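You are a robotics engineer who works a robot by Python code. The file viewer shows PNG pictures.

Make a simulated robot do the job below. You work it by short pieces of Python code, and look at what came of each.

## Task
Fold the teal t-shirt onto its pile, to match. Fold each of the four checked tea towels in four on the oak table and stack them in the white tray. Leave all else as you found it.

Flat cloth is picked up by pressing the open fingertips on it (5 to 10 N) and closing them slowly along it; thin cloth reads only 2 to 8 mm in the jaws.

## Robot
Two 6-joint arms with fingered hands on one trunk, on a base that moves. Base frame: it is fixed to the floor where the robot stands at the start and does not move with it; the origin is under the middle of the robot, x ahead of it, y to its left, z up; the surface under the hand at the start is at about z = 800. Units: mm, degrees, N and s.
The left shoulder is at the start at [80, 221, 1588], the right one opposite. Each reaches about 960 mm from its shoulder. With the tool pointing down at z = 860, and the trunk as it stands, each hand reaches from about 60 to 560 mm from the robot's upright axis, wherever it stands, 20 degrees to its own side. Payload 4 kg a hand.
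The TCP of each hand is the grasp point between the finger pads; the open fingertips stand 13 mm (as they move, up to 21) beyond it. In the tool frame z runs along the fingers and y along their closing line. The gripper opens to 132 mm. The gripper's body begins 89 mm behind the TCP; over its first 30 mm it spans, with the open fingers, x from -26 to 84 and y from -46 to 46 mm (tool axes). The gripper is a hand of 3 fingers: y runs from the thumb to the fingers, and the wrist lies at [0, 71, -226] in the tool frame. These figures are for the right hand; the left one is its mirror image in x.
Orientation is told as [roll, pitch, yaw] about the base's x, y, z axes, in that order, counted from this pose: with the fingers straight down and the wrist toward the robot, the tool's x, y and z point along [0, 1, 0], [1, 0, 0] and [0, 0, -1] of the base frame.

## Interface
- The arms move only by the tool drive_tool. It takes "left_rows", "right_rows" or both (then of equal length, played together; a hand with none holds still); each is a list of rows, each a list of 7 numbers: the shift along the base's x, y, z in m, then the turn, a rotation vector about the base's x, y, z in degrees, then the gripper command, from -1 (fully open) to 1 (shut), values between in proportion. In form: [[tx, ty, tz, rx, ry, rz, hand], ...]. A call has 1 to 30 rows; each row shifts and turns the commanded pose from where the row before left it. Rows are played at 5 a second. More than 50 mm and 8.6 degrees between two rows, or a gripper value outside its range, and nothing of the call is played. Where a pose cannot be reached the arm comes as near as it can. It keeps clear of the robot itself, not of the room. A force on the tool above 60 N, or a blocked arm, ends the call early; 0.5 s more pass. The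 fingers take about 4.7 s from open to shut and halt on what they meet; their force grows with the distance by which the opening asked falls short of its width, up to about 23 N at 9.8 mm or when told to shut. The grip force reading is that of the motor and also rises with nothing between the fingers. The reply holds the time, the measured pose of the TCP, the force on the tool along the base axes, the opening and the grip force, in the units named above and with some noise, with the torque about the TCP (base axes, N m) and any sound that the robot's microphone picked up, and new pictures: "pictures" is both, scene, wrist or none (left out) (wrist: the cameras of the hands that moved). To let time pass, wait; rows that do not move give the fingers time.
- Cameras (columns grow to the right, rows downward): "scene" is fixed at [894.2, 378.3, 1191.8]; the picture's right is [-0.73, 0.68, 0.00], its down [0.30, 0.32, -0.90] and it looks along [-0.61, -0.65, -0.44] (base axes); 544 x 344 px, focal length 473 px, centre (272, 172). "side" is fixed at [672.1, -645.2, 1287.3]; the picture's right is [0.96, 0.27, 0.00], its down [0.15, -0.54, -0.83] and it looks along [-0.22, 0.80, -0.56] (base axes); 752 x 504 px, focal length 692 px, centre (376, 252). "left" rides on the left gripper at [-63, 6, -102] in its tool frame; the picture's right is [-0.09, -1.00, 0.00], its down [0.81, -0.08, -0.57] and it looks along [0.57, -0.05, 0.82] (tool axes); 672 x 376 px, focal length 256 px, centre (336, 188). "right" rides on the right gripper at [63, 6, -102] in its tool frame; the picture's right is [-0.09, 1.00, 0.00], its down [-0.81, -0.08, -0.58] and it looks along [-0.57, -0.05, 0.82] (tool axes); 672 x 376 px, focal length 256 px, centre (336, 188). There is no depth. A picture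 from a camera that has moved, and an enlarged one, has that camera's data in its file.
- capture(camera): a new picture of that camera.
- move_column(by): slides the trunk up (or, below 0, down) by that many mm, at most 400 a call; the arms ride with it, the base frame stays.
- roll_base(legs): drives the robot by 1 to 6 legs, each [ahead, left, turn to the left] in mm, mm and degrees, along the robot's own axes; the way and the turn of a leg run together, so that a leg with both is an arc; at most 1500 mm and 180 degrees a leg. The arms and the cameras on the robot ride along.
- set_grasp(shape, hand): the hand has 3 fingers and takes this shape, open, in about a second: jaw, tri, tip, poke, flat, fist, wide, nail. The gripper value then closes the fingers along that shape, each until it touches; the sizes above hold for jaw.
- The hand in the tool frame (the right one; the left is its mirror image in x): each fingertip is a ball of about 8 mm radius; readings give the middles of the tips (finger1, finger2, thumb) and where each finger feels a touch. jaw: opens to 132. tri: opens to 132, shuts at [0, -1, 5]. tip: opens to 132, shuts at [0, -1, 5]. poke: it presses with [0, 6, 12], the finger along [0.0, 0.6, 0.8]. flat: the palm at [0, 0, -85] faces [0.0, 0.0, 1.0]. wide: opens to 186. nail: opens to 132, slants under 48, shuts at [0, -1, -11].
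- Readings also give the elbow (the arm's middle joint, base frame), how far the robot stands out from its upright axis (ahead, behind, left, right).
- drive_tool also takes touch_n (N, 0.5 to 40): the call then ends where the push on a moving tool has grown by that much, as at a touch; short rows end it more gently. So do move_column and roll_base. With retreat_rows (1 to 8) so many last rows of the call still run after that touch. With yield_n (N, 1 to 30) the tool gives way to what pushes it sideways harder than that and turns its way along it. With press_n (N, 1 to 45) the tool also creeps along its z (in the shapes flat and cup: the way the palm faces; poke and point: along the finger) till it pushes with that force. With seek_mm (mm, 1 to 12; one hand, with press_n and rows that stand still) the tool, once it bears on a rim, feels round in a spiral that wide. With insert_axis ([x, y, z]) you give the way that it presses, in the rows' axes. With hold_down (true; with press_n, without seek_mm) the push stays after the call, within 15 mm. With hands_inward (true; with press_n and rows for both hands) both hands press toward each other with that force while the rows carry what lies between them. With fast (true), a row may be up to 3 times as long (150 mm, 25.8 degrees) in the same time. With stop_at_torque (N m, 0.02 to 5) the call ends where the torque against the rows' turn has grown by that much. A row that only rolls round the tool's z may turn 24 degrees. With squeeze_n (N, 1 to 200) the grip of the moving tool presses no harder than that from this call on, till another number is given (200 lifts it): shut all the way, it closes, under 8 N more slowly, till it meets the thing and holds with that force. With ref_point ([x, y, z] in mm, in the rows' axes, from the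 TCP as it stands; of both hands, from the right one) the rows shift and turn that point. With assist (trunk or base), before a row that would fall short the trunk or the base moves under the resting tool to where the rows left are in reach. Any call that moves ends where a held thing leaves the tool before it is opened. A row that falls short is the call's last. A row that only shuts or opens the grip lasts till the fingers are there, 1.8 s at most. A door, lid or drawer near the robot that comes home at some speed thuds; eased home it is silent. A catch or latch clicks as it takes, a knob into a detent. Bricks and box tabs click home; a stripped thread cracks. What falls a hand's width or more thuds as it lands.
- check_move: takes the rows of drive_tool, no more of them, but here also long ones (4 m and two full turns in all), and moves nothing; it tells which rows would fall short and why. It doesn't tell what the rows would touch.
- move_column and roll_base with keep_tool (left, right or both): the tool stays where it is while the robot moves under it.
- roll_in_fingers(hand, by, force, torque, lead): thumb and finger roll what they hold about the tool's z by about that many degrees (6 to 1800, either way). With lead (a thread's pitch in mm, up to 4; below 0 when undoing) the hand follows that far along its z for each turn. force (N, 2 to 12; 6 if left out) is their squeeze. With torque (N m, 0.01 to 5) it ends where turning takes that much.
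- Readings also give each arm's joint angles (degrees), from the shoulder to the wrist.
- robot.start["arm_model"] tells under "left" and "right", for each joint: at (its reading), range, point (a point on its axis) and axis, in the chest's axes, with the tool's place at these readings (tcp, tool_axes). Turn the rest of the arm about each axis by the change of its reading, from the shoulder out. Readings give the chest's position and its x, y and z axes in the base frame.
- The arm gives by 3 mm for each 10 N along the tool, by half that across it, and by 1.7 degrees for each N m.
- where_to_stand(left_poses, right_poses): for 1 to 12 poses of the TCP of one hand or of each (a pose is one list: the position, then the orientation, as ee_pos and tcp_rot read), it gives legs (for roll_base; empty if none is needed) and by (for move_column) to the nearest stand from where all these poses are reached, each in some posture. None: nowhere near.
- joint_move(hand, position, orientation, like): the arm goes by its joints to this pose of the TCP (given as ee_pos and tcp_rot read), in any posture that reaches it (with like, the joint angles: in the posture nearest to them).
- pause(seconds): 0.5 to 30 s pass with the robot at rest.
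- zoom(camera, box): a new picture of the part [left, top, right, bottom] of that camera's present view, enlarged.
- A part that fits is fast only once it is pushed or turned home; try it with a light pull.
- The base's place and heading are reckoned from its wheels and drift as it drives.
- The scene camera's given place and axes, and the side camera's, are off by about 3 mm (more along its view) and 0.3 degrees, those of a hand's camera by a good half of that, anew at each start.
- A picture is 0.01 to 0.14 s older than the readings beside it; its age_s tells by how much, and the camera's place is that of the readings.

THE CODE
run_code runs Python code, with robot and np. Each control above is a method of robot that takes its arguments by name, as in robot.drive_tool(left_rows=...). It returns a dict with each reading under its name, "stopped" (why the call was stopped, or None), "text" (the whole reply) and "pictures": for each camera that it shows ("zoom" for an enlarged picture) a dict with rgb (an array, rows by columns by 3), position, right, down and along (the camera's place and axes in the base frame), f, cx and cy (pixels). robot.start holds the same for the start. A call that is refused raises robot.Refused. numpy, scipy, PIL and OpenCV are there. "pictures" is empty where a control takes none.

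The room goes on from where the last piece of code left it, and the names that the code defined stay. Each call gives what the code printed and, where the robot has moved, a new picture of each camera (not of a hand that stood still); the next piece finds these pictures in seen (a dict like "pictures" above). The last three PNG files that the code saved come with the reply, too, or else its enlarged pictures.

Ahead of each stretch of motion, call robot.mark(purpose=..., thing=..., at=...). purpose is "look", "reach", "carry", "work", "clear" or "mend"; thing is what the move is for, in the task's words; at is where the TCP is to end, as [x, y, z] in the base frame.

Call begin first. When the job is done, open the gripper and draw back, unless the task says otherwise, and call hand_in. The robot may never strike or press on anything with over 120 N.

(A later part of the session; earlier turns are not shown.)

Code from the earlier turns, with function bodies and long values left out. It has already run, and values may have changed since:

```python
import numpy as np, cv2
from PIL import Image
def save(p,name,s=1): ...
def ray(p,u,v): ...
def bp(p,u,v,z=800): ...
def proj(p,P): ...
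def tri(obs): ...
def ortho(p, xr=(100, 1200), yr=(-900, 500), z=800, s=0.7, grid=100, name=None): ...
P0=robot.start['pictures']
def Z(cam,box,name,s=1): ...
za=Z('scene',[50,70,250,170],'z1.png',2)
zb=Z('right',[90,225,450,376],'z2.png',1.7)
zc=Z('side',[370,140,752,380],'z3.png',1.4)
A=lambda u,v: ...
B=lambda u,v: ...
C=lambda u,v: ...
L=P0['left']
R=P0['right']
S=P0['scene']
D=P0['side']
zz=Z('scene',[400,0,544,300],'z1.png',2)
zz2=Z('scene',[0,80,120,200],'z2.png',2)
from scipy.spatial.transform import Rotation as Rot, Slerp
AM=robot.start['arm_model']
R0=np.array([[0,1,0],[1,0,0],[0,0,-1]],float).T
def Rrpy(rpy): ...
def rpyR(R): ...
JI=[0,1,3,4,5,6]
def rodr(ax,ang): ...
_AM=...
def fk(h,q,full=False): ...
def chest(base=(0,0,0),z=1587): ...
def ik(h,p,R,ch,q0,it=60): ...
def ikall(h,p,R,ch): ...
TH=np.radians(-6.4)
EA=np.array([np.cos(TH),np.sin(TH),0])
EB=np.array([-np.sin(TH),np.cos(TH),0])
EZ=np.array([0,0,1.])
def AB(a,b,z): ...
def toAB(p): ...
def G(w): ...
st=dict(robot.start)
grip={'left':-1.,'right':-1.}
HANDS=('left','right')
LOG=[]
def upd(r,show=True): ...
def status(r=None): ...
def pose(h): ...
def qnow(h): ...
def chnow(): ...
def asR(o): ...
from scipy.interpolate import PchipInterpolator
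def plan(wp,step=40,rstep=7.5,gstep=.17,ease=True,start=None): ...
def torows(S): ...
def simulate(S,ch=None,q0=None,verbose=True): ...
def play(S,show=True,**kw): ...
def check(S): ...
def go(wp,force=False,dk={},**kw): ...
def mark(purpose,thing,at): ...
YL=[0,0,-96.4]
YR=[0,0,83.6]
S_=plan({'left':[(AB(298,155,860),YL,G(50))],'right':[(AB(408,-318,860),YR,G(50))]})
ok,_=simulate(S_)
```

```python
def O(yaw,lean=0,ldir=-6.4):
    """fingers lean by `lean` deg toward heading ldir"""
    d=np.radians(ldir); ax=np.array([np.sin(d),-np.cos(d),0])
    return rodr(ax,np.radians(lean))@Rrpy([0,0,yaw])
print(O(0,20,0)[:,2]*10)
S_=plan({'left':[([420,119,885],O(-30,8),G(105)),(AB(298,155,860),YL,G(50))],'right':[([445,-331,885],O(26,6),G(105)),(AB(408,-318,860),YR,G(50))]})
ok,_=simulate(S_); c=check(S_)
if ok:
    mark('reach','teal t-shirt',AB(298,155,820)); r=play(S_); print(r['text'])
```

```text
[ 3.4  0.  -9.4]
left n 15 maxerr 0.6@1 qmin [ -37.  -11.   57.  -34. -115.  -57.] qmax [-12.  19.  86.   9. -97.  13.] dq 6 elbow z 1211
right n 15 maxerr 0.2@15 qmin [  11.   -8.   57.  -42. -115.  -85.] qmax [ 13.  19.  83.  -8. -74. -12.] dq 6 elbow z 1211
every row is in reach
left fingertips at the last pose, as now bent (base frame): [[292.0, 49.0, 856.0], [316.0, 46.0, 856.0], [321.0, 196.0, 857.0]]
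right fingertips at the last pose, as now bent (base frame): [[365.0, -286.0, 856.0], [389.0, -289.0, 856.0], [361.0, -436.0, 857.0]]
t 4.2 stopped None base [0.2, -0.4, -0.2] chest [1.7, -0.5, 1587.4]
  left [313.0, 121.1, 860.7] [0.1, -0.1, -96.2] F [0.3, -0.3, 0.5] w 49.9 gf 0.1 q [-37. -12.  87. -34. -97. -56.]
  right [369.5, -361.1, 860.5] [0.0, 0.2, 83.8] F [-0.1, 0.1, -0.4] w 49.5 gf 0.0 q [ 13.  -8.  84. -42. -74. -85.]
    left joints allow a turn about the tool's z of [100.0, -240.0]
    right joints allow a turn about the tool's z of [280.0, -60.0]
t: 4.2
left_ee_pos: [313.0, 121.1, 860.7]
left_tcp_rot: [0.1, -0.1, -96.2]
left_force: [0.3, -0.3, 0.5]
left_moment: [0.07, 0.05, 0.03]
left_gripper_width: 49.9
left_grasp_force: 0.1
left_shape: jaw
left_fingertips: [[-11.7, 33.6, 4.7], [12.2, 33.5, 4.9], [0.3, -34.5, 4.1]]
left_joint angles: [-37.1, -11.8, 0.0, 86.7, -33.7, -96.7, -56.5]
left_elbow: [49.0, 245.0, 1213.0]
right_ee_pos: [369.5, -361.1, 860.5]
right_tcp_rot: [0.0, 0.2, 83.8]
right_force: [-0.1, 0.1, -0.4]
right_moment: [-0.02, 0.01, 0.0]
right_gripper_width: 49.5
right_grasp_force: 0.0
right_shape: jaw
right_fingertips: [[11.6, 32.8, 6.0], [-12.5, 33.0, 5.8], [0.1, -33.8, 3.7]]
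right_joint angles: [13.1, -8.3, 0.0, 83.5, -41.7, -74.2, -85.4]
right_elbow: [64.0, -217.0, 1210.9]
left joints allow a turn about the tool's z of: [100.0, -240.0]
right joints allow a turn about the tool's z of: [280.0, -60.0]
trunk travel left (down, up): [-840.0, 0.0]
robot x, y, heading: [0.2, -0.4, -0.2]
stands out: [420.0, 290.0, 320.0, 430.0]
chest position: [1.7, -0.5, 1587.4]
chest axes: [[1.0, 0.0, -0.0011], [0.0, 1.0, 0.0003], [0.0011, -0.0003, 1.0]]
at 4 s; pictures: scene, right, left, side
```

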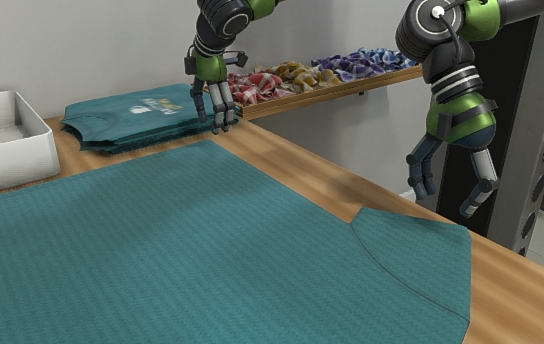

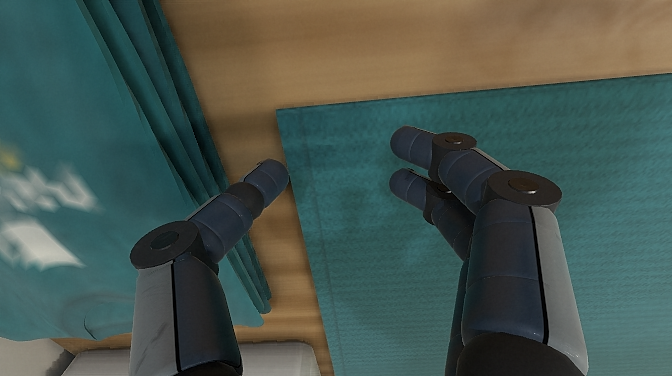

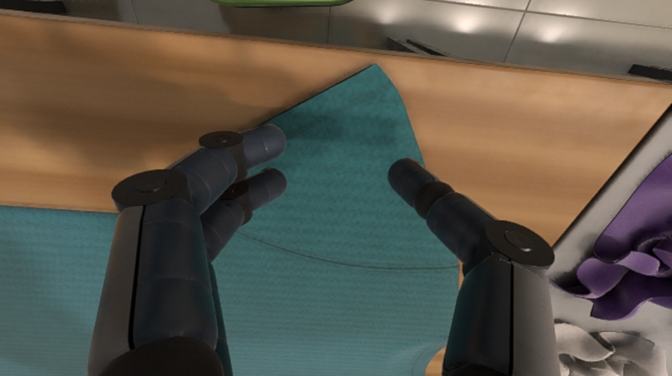

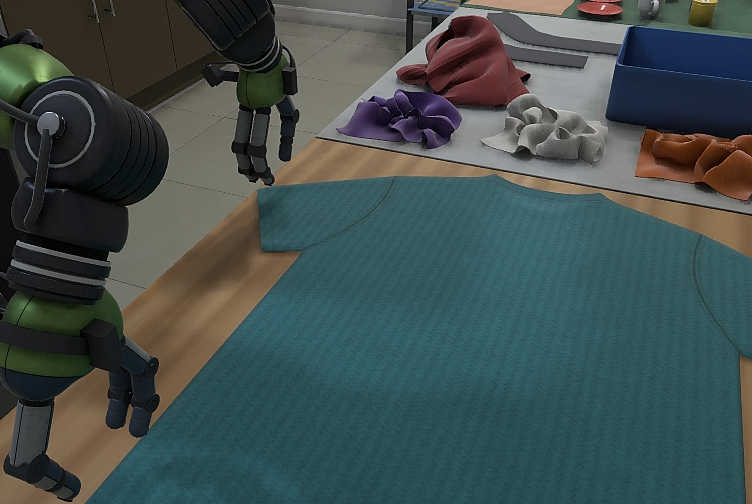

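```python
p1=Z('left',[0,0,340,190],'z1.png',1.6); p2=Z('left',[332,0,672,190],'z2.png',1.6)
L=seen['left'];print({k:v for k,v in L.items() if k!='rgb'})
for uv in [(215,0),(240,4),(300,5),(335,4),(355,0)]: print('green',[bp(L,*uv,z) for z in (100,200,300)])
for uv in [(387,38),(440,55),(400,50),(630,66),(671,76),(0,8),(62,6)]: print('foot',bp(L,*uv,20),toAB(bp(L,*uv,20)))
for uv in [(376,64),(0,12),(671,88),(412,120)]: print(toAB(bp(L,*uv,800)))
p3=Z('scene',[200,30,440,182],'z3.png',2)
```

```text
{'position': array([250.1, 122.8, 963. ]), 'right': array([ 0.,  1., -0.]), 'down': array([ 0.8, -0. ,  0.6]), 'along': array([ 0.6, -0. , -0.8]), 'f': 256.5, 'cx': 336.0, 'cy': 188.0, 'age_s': 0.034}
green [array([ 228.6, -206. ,  100. ]), array([ 231.1, -167.9,  200. ]), array([ 233.6, -129.8,  300. ])]
green [array([ 238.4, -140.1,  100. ]), array([ 239.8, -109.7,  200. ]), array([241.1, -79.2, 300. ])]
green [array([243.2,  23.7, 100. ]), array([244. ,  35.2, 200. ]), array([244.8,  46.7, 300. ])]
green [array([242.4, 119.6, 100. ]), array([243.3, 120. , 200. ]), array([244.2, 120.4, 300. ])]
green [array([234.4, 174. , 100. ]), array([236.2, 168.1, 200. ]), array([238.1, 162.2, 300. ])]
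foot [332.2 283.3  20. ] [298.6 318.6  20. ]
foot [383.5 462.6  20. ] [329.5 502.5  20. ]
foot [366.8 329.1  20. ] [327.8 367.9  20. ]
foot [ 426.5 1109.1   20. ] [ 300.2 1149.7   20. ]
foot [ 460.5 1270.1   20. ] [ 316.  1313.5   20. ]
foot [ 235.9 -889.6   20. ] [ 333.6 -857.8   20. ]
foot [ 234.  -699.7   20. ] [ 310.5 -669.3   20. ]
[259.3 175.5 800. ]
[253.8 -25.4 800. ]
[255.2 356.8 800. ]
[290.1 205.1 800. ]
at 4 s; pictures: z1.png, z2.png, z3.png
```

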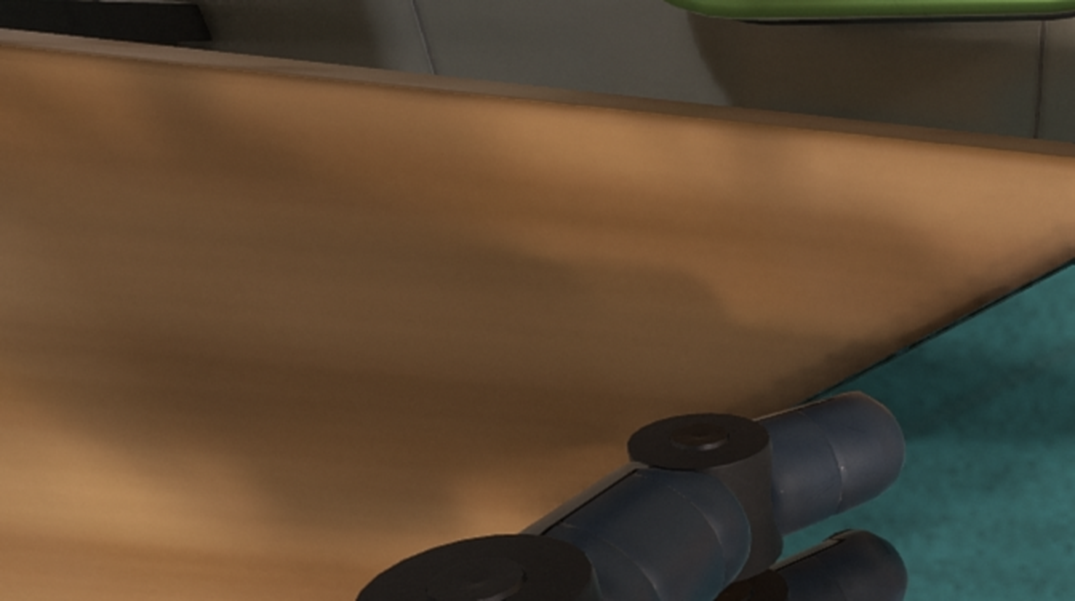

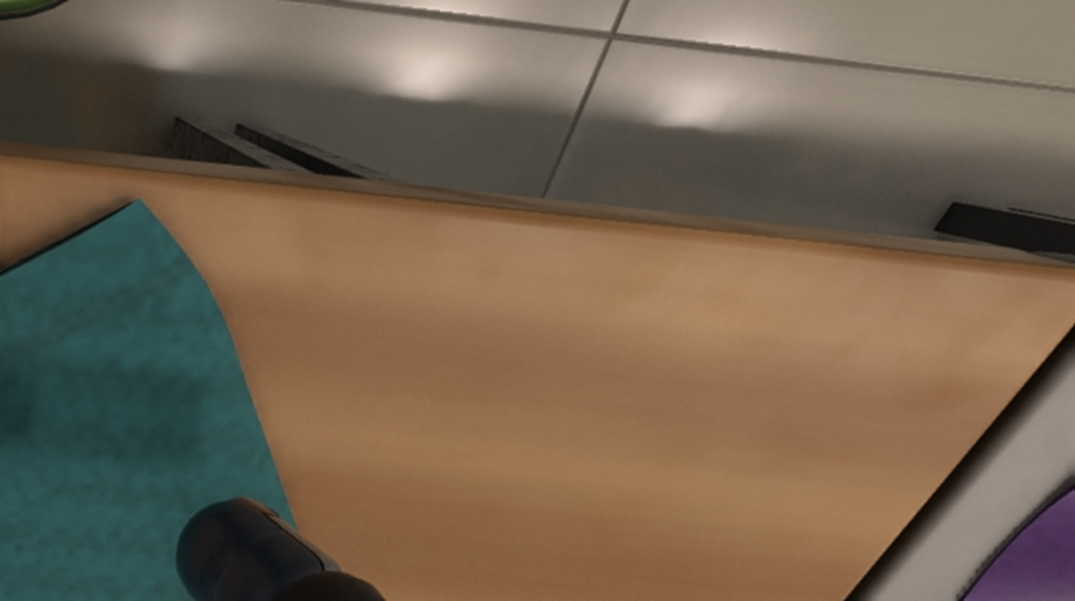

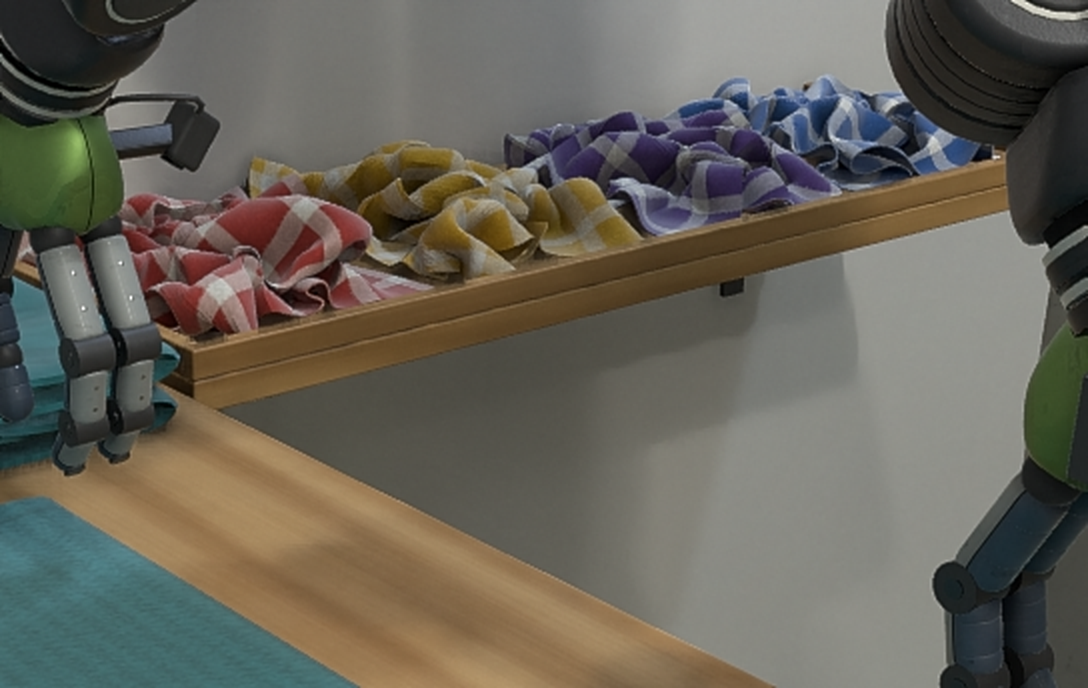

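```python
S=P0['scene'];D=P0['side']
# front face edges of the column in the start scene picture (zoomed picture zz, shown 2x)
def vplane(p,u,v):
    o,d=ray(p,u,v); return o[:2],d[:2]/np.linalg.norm(d[:2])
for (uR,vR),(uL,vL) in [((843/2,480/2),(960/2,530/2)),((808/2,470/2),(1018/2,575/2))]:
    o,d1=vplane(zz,uR,vR);_,d2=vplane(zz,uL,vL)
    k1=d1[1]/d1[0];k2=d2[1]/d2[0]
    dx=-2*o[1]/(k1+k2); print('front x',o[0]+dx,'half width',o[1]+k2*dx)
o,d=vplane(D,62,385); print('side view edge', [(o+d*(y-o[1])/d[1]).round() for y in (-80,0,60,80,100)])
r=robot.where_to_stand(left_poses=[list(AB(978,155,812))+[0,0,-96.4]],right_poses=[list(AB(868,-318,812))+[0,0,83.6]]); print(r['text'])
for bx in (200,250,300):
  for cz in (1450,1400,1350,1300):
    ch=chest((bx,-30,0),cz)
    print(bx,cz,[len(ikall('left',AB(978,155,812),O(-96.4,l),ch)) for l in (0,10,20,30)],[len(ikall('left',AB(978,155,812),O(y),ch)) for y in (-120,-140,-160,-186)],[len(ikall('right',AB(868,-318,812),O(83.6,l),ch)) for l in (0,10,20)])
```

```text
front x -59.05533191675886 half width 62.24521760504473
front x -84.65392088721512 half width 115.29580081946705
side view edge [array([ 49., -80.]), array([-40.,   0.]), array([-106.,   60.]), array([-128.,   80.]), array([-150.,  100.])]
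legs: [[225.0, -75.0, 0.0], [0.0, 0.0, -15.0]]
by: -400.0
200 1450 [0, 0, 0, 0] [0, 0, 0, 0] [2, 2, 2]
200 1400 [0, 0, 0, 0] [0, 0, 0, 0] [2, 2, 2]
200 1350 [0, 0, 0, 2] [0, 0, 0, 0] [2, 2, 2]
200 1300 [0, 0, 2, 2] [0, 0, 2, 1] [2, 2, 2]
250 1450 [0, 0, 0, 0] [0, 0, 0, 0] [2, 2, 2]
250 1400 [0, 0, 2, 2] [0, 0, 2, 1] [2, 2, 2]
250 1350 [0, 2, 2, 2] [0, 2, 2, 1] [2, 2, 2]
250 1300 [0, 2, 2, 2] [2, 2, 2, 1] [2, 2, 2]
300 1450 [0, 0, 2, 2] [0, 3, 2, 1] [2, 2, 2]
300 1400 [0, 2, 2, 2] [2, 2, 2, 1] [2, 2, 2]
300 1350 [2, 2, 2, 2] [2, 2, 2, 1] [2, 2, 2]
300 1300 [2, 2, 2, 2] [2, 2, 2, 1] [2, 2, 2]
at 4 s; pictures: scene, side
```

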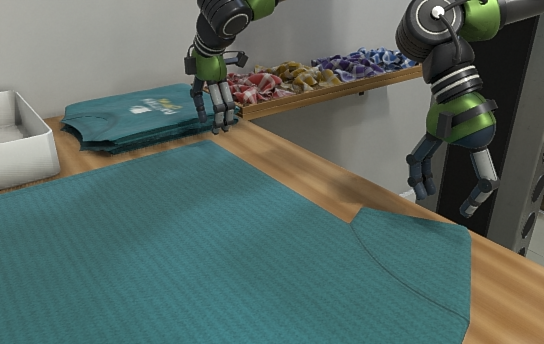

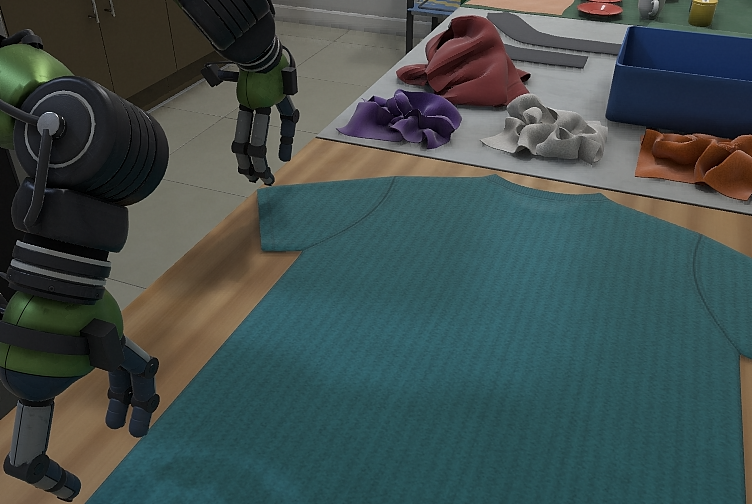

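```python
R=seen['right']; print('corner',toAB(bp(R,277,109,801)),toAB(bp(R,660,74,801)),toAB(bp(R,330,350,801)))
mark('reach','teal t-shirt',AB(303,160,814))
go({'left':[(AB(303,160,819),None,None)],'right':[(AB(410,-316,819),None,None)]},step=25)
def press(hands,n=7,rows=3,show=True,**kw):
    r=robot.drive_tool(**{h+'_rows':[[0,0,0,0,0,0,grip[h]]]*rows for h in hands},press_n=n,**kw); upd(r,show); return r
r=press(HANDS); print(r['text'][:300])
```

```text
corner [ 392.4 -354.4  801. ] [ 391.9 -126.4  801. ] [ 729.2 -355.5  801. ]
left n 3 maxerr 0.0@0 qmin [-37. -11.  76. -34. -97. -57.] qmax [-35.  -8.  86. -34. -90. -54.] dq 5 elbow z 1211
right n 3 maxerr 0.0@0 qmin [ 13.  -8.  72. -43. -74. -85.] qmax [ 13.  -5.  83. -42. -69. -80.] dq 5 elbow z 1211
t 5.3 stopped None base [0.2, -0.4, -0.2] chest [2.3, -0.7, 1587.4]
  left [318.6, 125.3, 819.0] [0.0, 0.0, -96.2] F [-0.2, -0.1, 0.6] w 49.9 gf 0.1 q [-36.  -9.  76. -34. -90. -53.]
  right [371.7, -359.5, 819.6] [0.0, 0.2, 83.8] F [0.1, 0.1, 0.3] w 49.5 gf 0.1 q [ 13.  -5.  73. -43. -69. -80.]
    left joints allow a turn about the tool's z of [90.0, -240.0]
    right joints allow a turn about the tool's z of [280.0, -60.0]
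t 6.6 stopped None base [0.2, -0.4, -0.2] chest [1.1, -0.3, 1587.5]
  left [318.4, 125.2, 815.7] [0.1, -0.3, -96.2] F [-0.5, -0.7, 6.0] w 50.2 gf 0.1 q [-36.  -8.  75. -34. -89. -53.]
  right [371.5, -359.6, 815.7] [-0.1, 0.0, 83.8] F [0.0, 1.1, 4.9] w 50.9 gf 0.0 q [ 13.  -5.  72. -43. -68. -79.]
    left_mean force [-0.26, -0.33, 2.97]
    right_mean force [-0.16, 0.66, 3.46]
    left joints allow a turn about the tool's z of [90.0, -240.0]
    right joints allow a turn about the tool's z of [280.0, -60.0]
t: 6.6
left_ee_pos: [318.4, 125.2, 815.7]
left_tcp_rot: [0.1, -0.3, -96.2]
left_force: [-0.5, -0.7, 6.0]
left_mean force: [-0.26, -0.33, 2.97]
left_moment: [-0.07, 0.05, 0.01]
left_gripper_width: 50.2
left_grasp_force: 0.1
left_shape: jaw
left_fingertips: [[-11.7, 33.6, 4.7], [12.2, 33.5, 4.9], [0.3
at 7 s; pictures: scene, right, left, side
```

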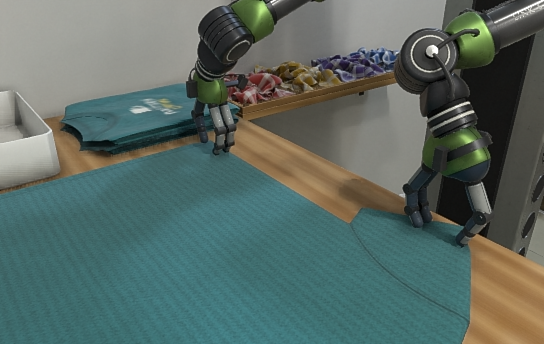

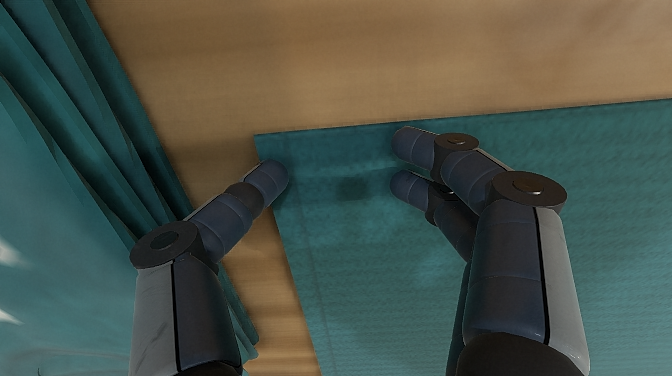

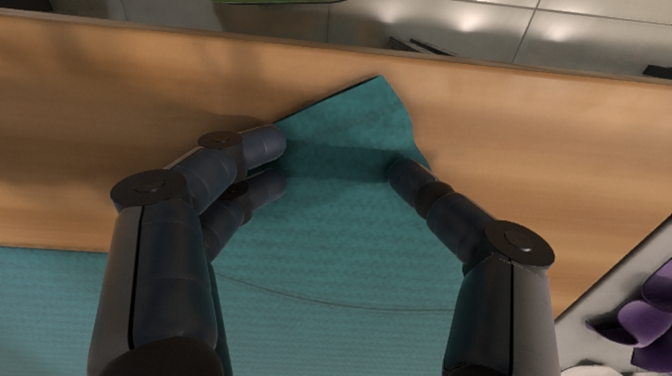

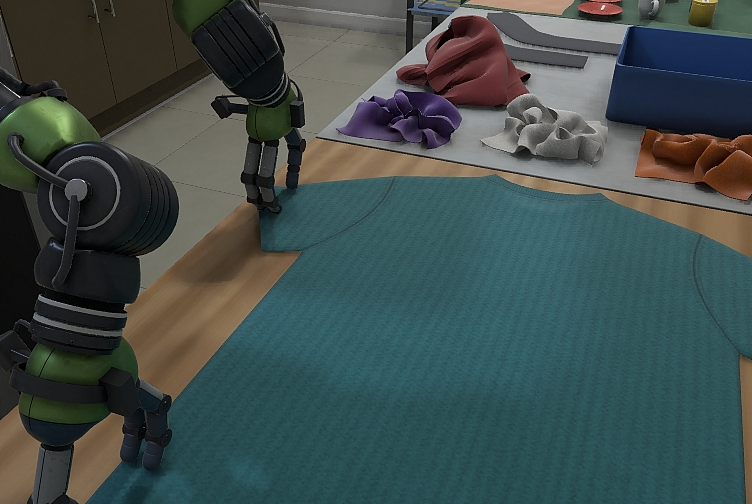

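```python
def pinch(shifts,n=7,N=None,show=True,**kw):
    """shifts: {hand: total xyz shift in mm during the closing}"""
    N=N or int(np.ceil(max((1-grip[h])*66 for h in shifts)/5.5))
    rows={}
    for h,s in shifts.items():
        s=np.array(s,float)/1000/N
        rows[h+'_rows']=[list(map(float,s))+[0,0,0,float(grip[h]+(1-grip[h])*(i+1)/N)] for i in range(N)]+[[0,0,0,0,0,0,1.]]*2
    r=robot.drive_tool(**rows,press_n=n,**kw)
    for h in shifts: grip[h]=1.
    upd(r,show); return r
mark('work','teal t-shirt',AB(303,160,815))
r=pinch({'left':[0,0,0],'right':EB*20}); print(r['text'])
```

```text
t 9.5 stopped None base [0.2, -0.4, -0.2] chest [0.6, -0.8, 1587.5]
  left [318.1, 125.1, 812.5] [0.1, -0.1, -96.2] F [-0.3, -1.2, 8.8] w 7.0 gf 23.0 q [-36.  -8.  74. -34. -89. -53.]
  right [373.9, -340.8, 813.4] [-0.1, 0.3, 83.8] F [0.1, -2.4, 6.6] w 11.2 gf 22.9 q [  9.  -5.  71. -43. -70. -76.]
    left_mean force [-0.1, -0.87, 7.12]
    right_mean force [-0.22, -2.19, 6.8]
    left joints allow a turn about the tool's z of [90.0, -240.0]
    right joints allow a turn about the tool's z of [270.0, -60.0]
t: 9.5
left_ee_pos: [318.1, 125.1, 812.5]
left_tcp_rot: [0.1, -0.1, -96.2]
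left_force: [-0.3, -1.2, 8.8]
left_mean force: [-0.1, -0.87, 7.12]
left_moment: [0.01, 0.04, 0.06]
left_gripper_width: 7.0
left_grasp_force: 23.0
left_shape: jaw
left_fingertips: [[-11.5, 4.2, 2.1], [12.2, 3.2, 2.3], [-1.0, -3.2, -0.6]]
left_joint angles: [-35.7, -8.0, 0.0, 74.2, -34.0, -88.8, -52.7]
left_elbow: [68.0, 229.0, 1211.0]
right_ee_pos: [373.9, -340.8, 813.4]
right_tcp_rot: [-0.1, 0.3, 83.8]
right_force: [0.1, -2.4, 6.6]
right_mean force: [-0.22, -2.19, 6.8]
right_moment: [0.06, -0.04, 0.01]
right_gripper_width: 11.2
right_grasp_force: 22.9
right_shape: jaw
right_fingertips: [[12.2, 4.6, 1.3], [-12.3, 8.2, 2.1], [0.2, -4.6, -1.2]]
right_joint angles: [9.1, -4.8, 0.0, 71.2, -43.3, -70.3, -76.1]
right_elbow: [86.0, -222.0, 1211.0]
left joints allow a turn about the tool's z of: [90.0, -240.0]
right joints allow a turn about the tool's z of: [270.0, -60.0]
trunk travel left (down, up): [-840.0, 0.0]
robot x, y, heading: [0.2, -0.4, -0.2]
stands out: [430.0, 290.0, 320.0, 400.0]
chest position: [0.6, -0.8, 1587.5]
chest axes: [[1.0, 0.0, -0.0003], [0.0, 1.0, 0.0005], [0.0003, -0.0005, 1.0]]
at 10 s; pictures: scene, right, left, side
```

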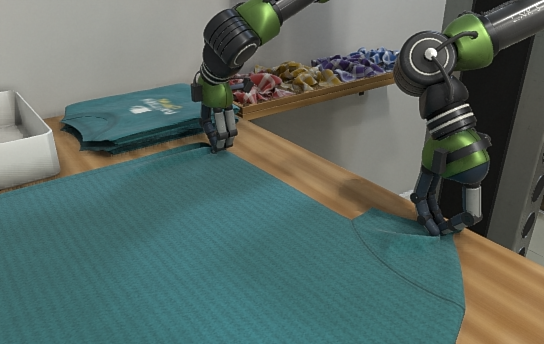

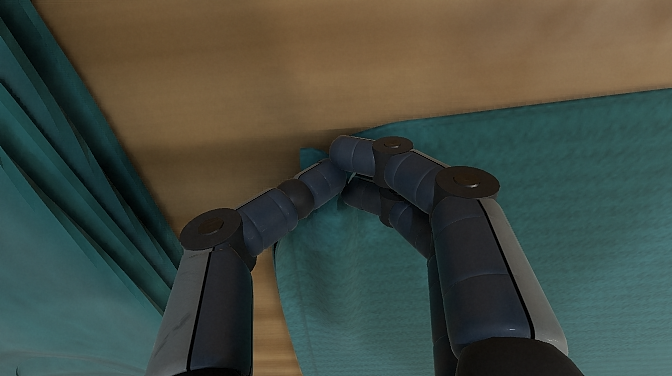

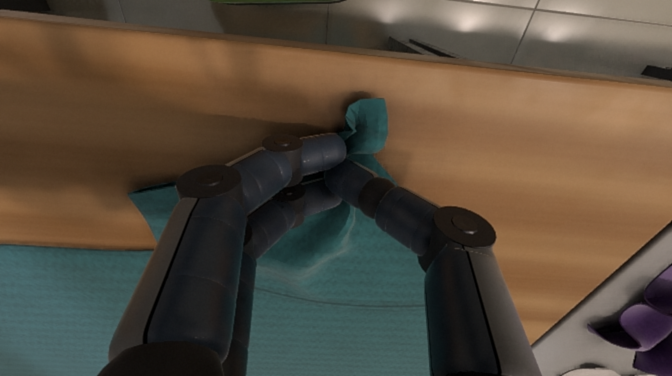

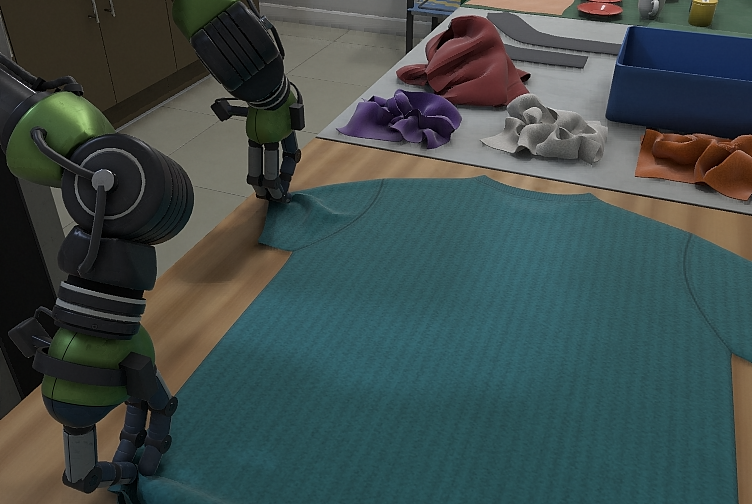

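```python
def orthoAB(p,ar=(200,1100),br=(-500,420),z=803,s=1.0,grid=50,name=None,lab=100):
    H=int((ar[1]-ar[0])*s);W=int((br[1]-br[0])*s)
    Aa=ar[1]-(np.arange(H)+.5)/s;Bb=br[1]-(np.arange(W)+.5)/s
    AA,BB=np.meshgrid(Aa,Bb,indexing='ij')
    P=AA[...,None]*EA+BB[...,None]*EB+z*EZ
    uv,w=proj(p,P); uv[w<=0]=-10
    im=cv2.remap(np.ascontiguousarray(p['rgb']).astype(np.uint8),(uv[...,0]-.5).astype(np.float32),(uv[...,1]-.5).astype(np.float32),cv2.INTER_CUBIC)
    im=np.clip(im.astype(float)*1.35,0,255).astype(np.uint8)
    if grid:
        ov=im.copy()
        xs=range(int(np.ceil(ar[0]/grid)*grid),int(ar[1])+1,grid); ys=range(int(np.ceil(br[0]/grid)*grid),int(br[1])+1,grid)
        for x in xs: r=int((ar[1]-x)*s);cv2.line(ov,(0,r),(W,r),(255,255,255),1)
        for y in ys: c=int((br[1]-y)*s);cv2.line(ov,(c,0),(c,H),(255,255,255),1)
        im=cv2.addWeighted(im,.78,ov,.22,0)
        for x in xs:
            if x%lab==0: cv2.putText(im,str(x),(2,int((ar[1]-x)*s)-2),0,.4,(255,255,0),1)
        for y in ys:
            if y%lab==0: cv2.putText(im,str(y),(int((br[1]-y)*s)+2,12),0,.4,(255,255,0),1)
    if name: Image.fromarray(im).save(name)
    return im
orthoAB(seen['side'],name='o1.png');orthoAB(seen['scene'],name='o2.png')
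D=seen['side']
for n,uv in dict(c1=(484,176),c2=(591,194),shf=(690,233),pitf=(731,354),sidef=(735,503),pitn=(291,251)).items(): print(n,toAB(bp(D,*uv,803)))
for n,uv in dict(c1=(494,175),c2=(602,193),shf=(701,234),pitf=(739,353),sidef=(745,503),pitn=(302,251)).items(): print('old',n,toAB(bp(P0['side'],*uv,803)))
for h in HANDS: print(h,toAB(pose(h)[0]))
```

```text
c1 [547.7 338.8 803. ]
c2 [702.1 342.8 803. ]
shf [834.9 286.  803. ]
pitf [879.7  57.3 803. ]
sidef [ 879.2 -133.2  803. ]
pitn [375.   55.9 803. ]
old c1 [560.7 347.5 803. ]
old c2 [716.2 351.6 803. ]
old shf [848.1 288.7 803. ]
old pitf [887.3  61.9 803. ]
old sidef [ 886.8 -130.2  803. ]
old pitn [387.7  61.1 803. ]
left [302.2 159.8 812.5]
right [ 409.6 -297.   813.4]
at 10 s; pictures: o1.png, o2.png
```

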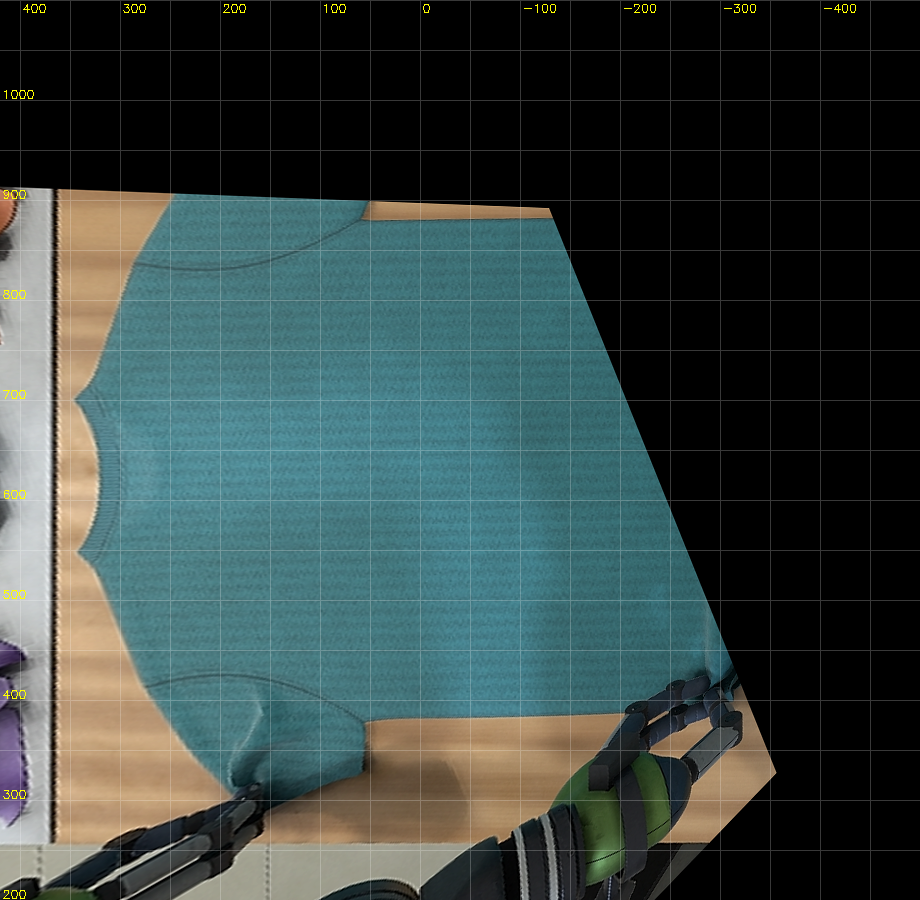

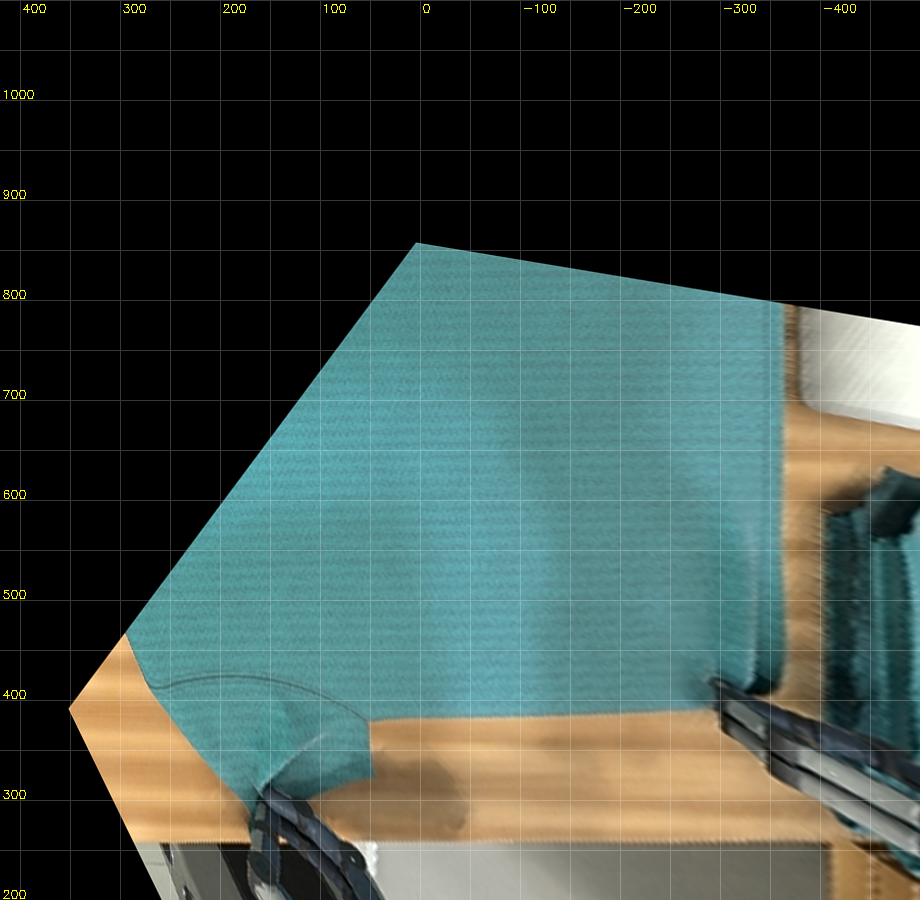

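```python
mark('work','teal t-shirt',AB(674,162,830))
go({'left':[(AB(345,160,865),None,None),(AB(410,160,925),None,None),(AB(487,161,955),None,None)],
    'right':[(AB(428,-297,838),None,None),(AB(458,-296,865),None,None),(AB(493,-296,880),None,None)]},step=28)
```

```text
left n 10 maxerr 0.0@0 qmin [ -35.   -8.   74.  -38. -101.  -75.] qmax [-24.  12.  85. -34. -89. -53.] dq 4 elbow z 1211
right n 10 maxerr 0.2@2 qmin [  8.  -4.  70. -43. -79. -83.] qmax [  9.   4.  76. -41. -70. -76.] dq 2 elbow z 1211
t 12.0 stopped stopped in row 10 (left hand): the held thing left the tool; the commanded pose is now the measured one base [0.2, -0.4, -0.2] chest [3.9, -0.9, 1587.4]
  left [501.8, 106.0, 951.8] [0.0, -0.1, -96.2] F [-0.6, -0.2, 0.3] w 0.0 gf 22.7 q [ -24.   11.   77.  -38. -100.  -75.]
  right [456.8, -347.9, 877.1] [0.0, 0.1, 83.8] F [-0.8, 0.7, 0.1] w 4.9 gf 23.5 q [  8.   4.  74. -41. -79. -83.]
    left joints allow a turn about the tool's z of [90.0, -30.0]
    right joints allow a turn about the tool's z of [270.0, -70.0]
    stopped in row 10 (left hand) the held thing left the tool; the commanded pose is now the measured one
t: 12.0
left_ee_pos: [501.8, 106.0, 951.8]
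left_tcp_rot: [0.0, -0.1, -96.2]
left_force: [-0.6, -0.2, 0.3]
left_moment: [0.03, -0.08, -0.01]
left_gripper_width: 0.0
left_grasp_force: 22.7
left_shape: jaw
left_fingertips: [[-12.3, 3.1, 2.8], [12.5, 2.7, 2.9], [0.2, -0.7, -0.3]]
left_joint angles: [-24.1, 11.2, 0.0, 77.1, -38.3, -99.9, -74.9]
left_elbow: [180.0, 176.0, 1227.0]
right_ee_pos: [456.8, -347.9, 877.1]
right_tcp_rot: [0.0, 0.1, 83.8]
right_force: [-0.8, 0.7, 0.1]
right_moment: [-0.05, -0.12, 0.03]
right_gripper_width: 4.9
right_grasp_force: 23.5
right_shape: jaw
right_fingertips: [[11.9, 3.6, 1.2], [-11.8, 6.5, 4.6], [0.1, -1.4, -1.5]]
right_joint angles: [8.3, 3.5, 0.0, 74.0, -41.0, -79.0, -83.3]
right_elbow: [140.0, -230.0, 1215.0]
left joints allow a turn about the tool's z of: [90.0, -30.0]
right joints allow a turn about the tool's z of: [270.0, -70.0]
trunk travel left (down, up): [-840.0, 0.0]
robot x, y, heading: [0.2, -0.4, -0.2]
stands out: [550.0, 290.0, 320.0, 400.0]
chest position: [3.9, -0.9, 1587.4]
chest axes: [[1.0, 0.0, -0.0025], [0.0, 1.0, 0.0006], [0.0025, -0.0006, 1.0]]
stopped in row 10 (left hand): the held thing left the tool; the commanded pose is now the measured one
at 12 s; pictures: scene, right, left, side
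```

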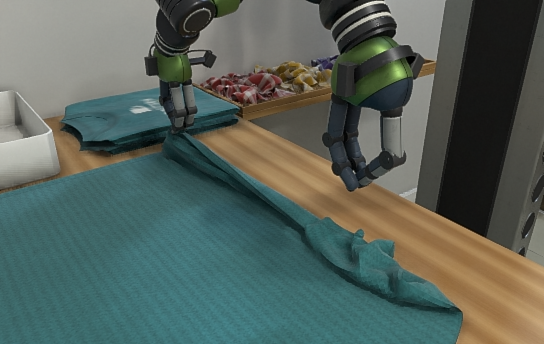

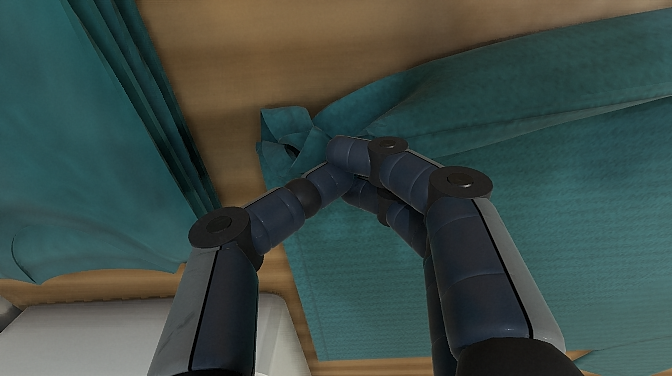

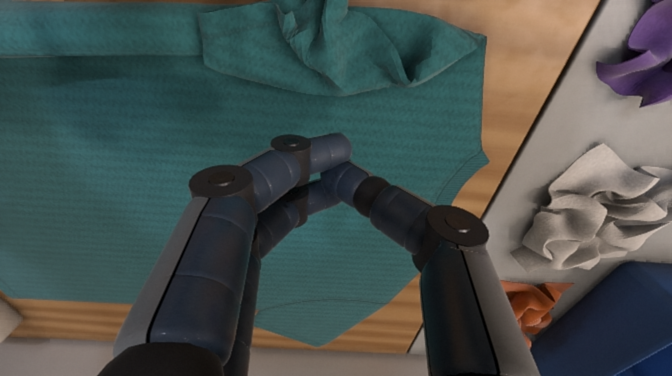

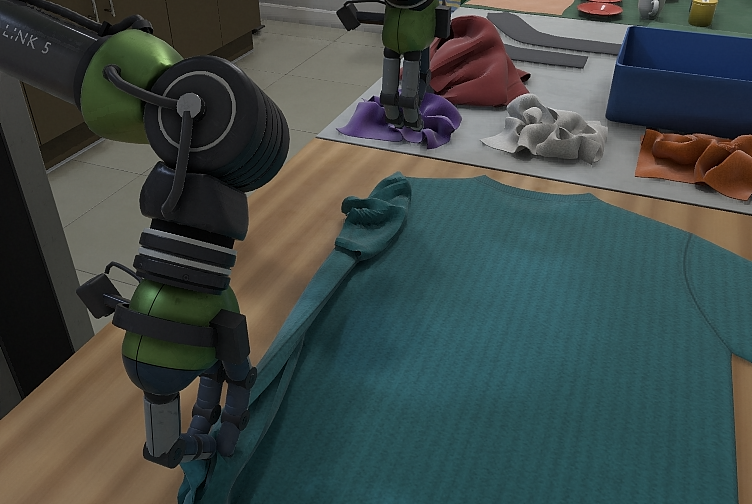

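```python
a=Z('right',[230,80,450,204],'z1.png',1.5); b=Z('side',[90,370,290,504],'z2.png',1.3); c=Z('scene',[290,190,480,320],'z3.png',1.8)
```

```text
at 12 s; pictures: z1.png, z2.png, z3.png
```

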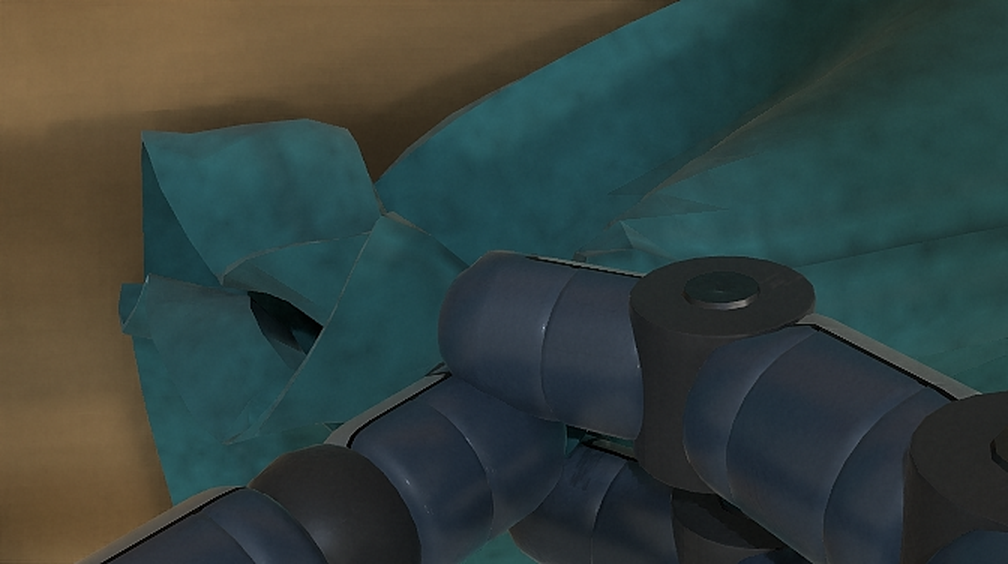

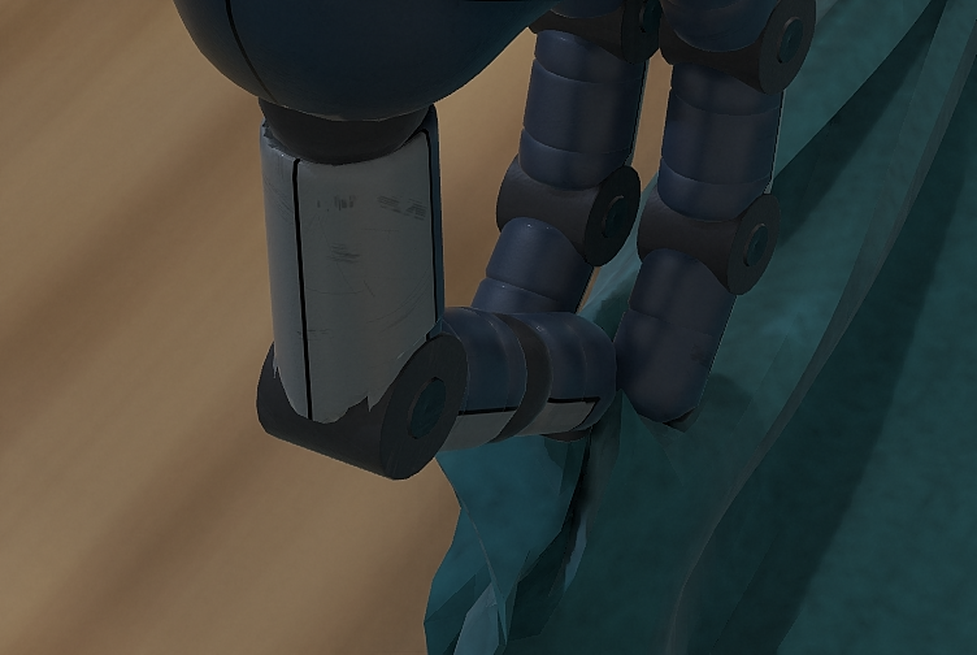

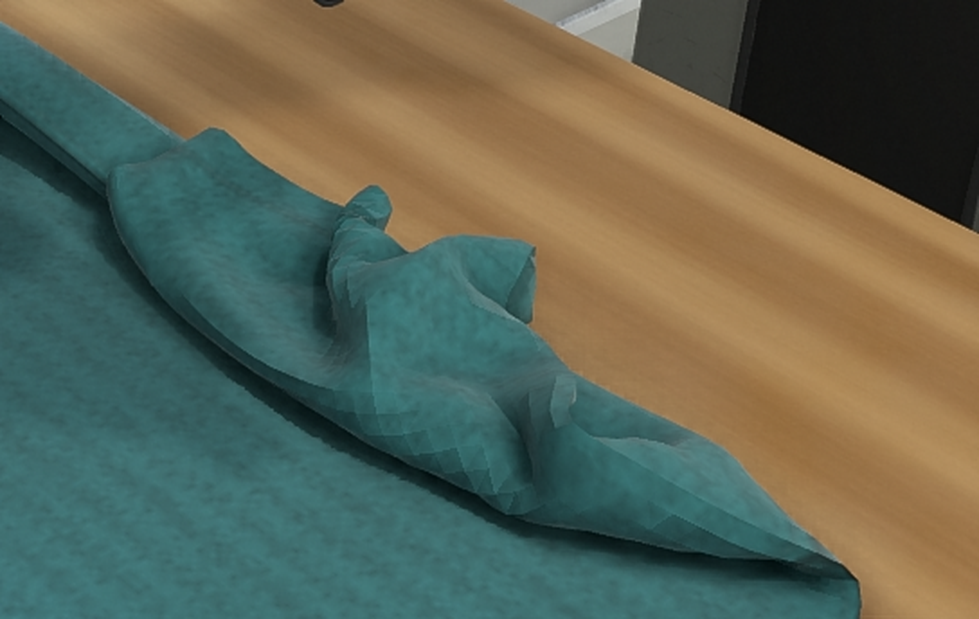

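```python
b=Z('side',[300,155,450,275],'z2.png',1.3); a=Z('left',[190,0,500,170],'z1.png',1.5)
orthoAB(seen['left'],z=803,name='o1.png')
```

```text
at 12 s; pictures: z2.png, z1.png, o1.png
```

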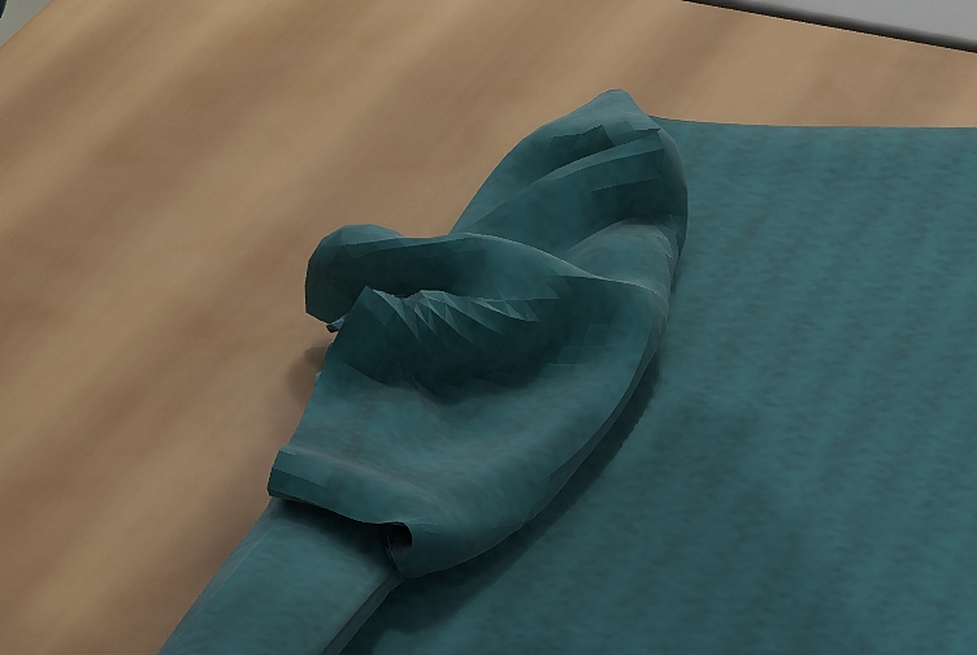

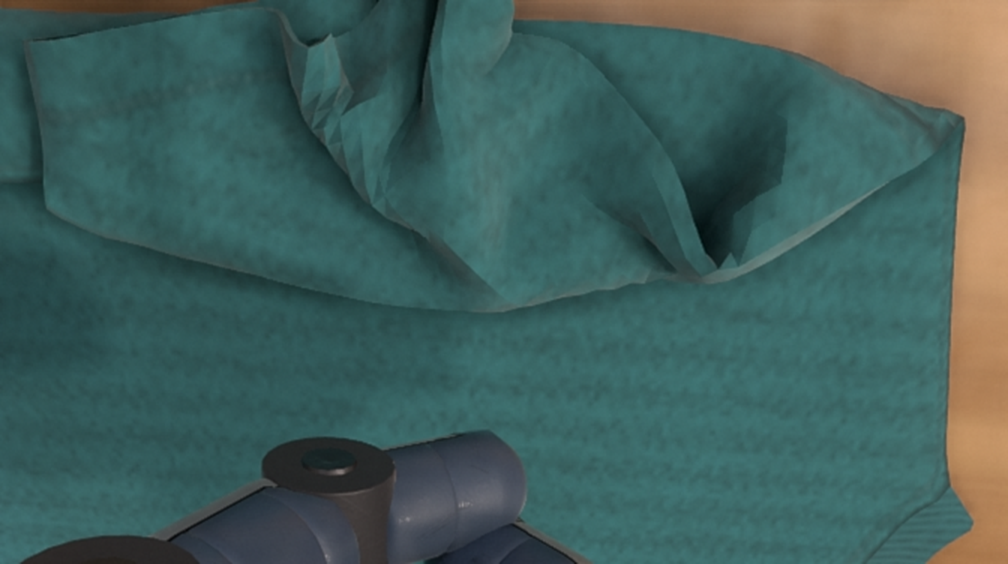

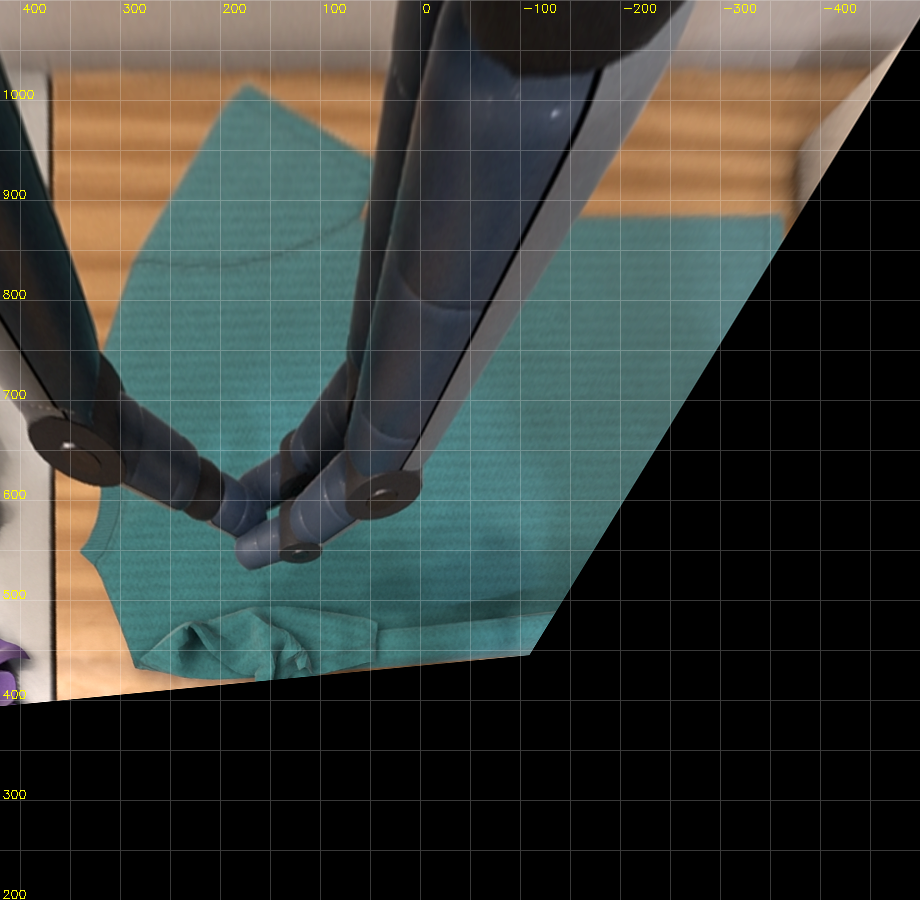

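```python
def T(*obs):
    X,e=tri(obs); return toAB(X).round(1), [tuple(x) for x in e]
print('crease peak',T((c,375/1.8,188/1.8),(b,367/1.3,287/1.3)))
print('tip top',T((c,533/1.8,245/1.8),(b,340/1.3,226/1.3)),T((c,460/1.8,238/1.8),(b,308/1.3,265/1.3)))
print('tip low',T((c,532/1.8,322/1.8),(b,340/1.3,322/1.3)))
print('cuff low corner',T((c,215/1.8,129/1.8),(b,268/1.3,492/1.3),(a,28/1.5,42/1.5)))
print('bend',T((c,108/1.8,178/1.8),(b,410/1.3,527/1.3),(a,47/1.5,207/1.5)))
print('mid',T((c,345/1.8,430/1.8),(b,668/1.3,295/1.3),(a,500/1.5,308/1.5)))
```

```text
crease peak (array([432.2, 119.7, 842.9]), [(np.float64(0.7), np.float64(-0.8)), (np.float64(1.1), np.float64(1.5))])
tip top (array([408.4, 157.2, 834.4]), [(np.float64(0.4), np.float64(-0.4)), (np.float64(0.5), np.float64(0.8))]) (array([411.5, 137.5, 831. ]), [(np.float64(5.7), np.float64(-6.7)), (np.float64(8.7), np.float64(11.7))])
tip low (array([406.5, 158.4, 807.3]), [(np.float64(-0.9), np.float64(1.1)), (np.float64(-1.4), np.float64(-1.8))])
cuff low corner (array([435.7,  55.9, 829.2]), [(np.float64(-2.7), np.float64(3.6)), (np.float64(-0.0), np.float64(-6.3)), (np.float64(-3.6), np.float64(-5.2))])
bend (array([471.7,  53. , 827.3]), [(np.float64(2.8), np.float64(-1.4)), (np.float64(3.3), np.float64(4.1)), (np.float64(-1.3), np.float64(0.8))])
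mid (array([488.8, 169.8, 821.5]), [(np.float64(7.2), np.float64(-7.3)), (np.float64(2.1), np.float64(13.4)), (np.float64(1.9), np.float64(6.2))])
at 12 s; pictures: none, as the robot has not moved
```

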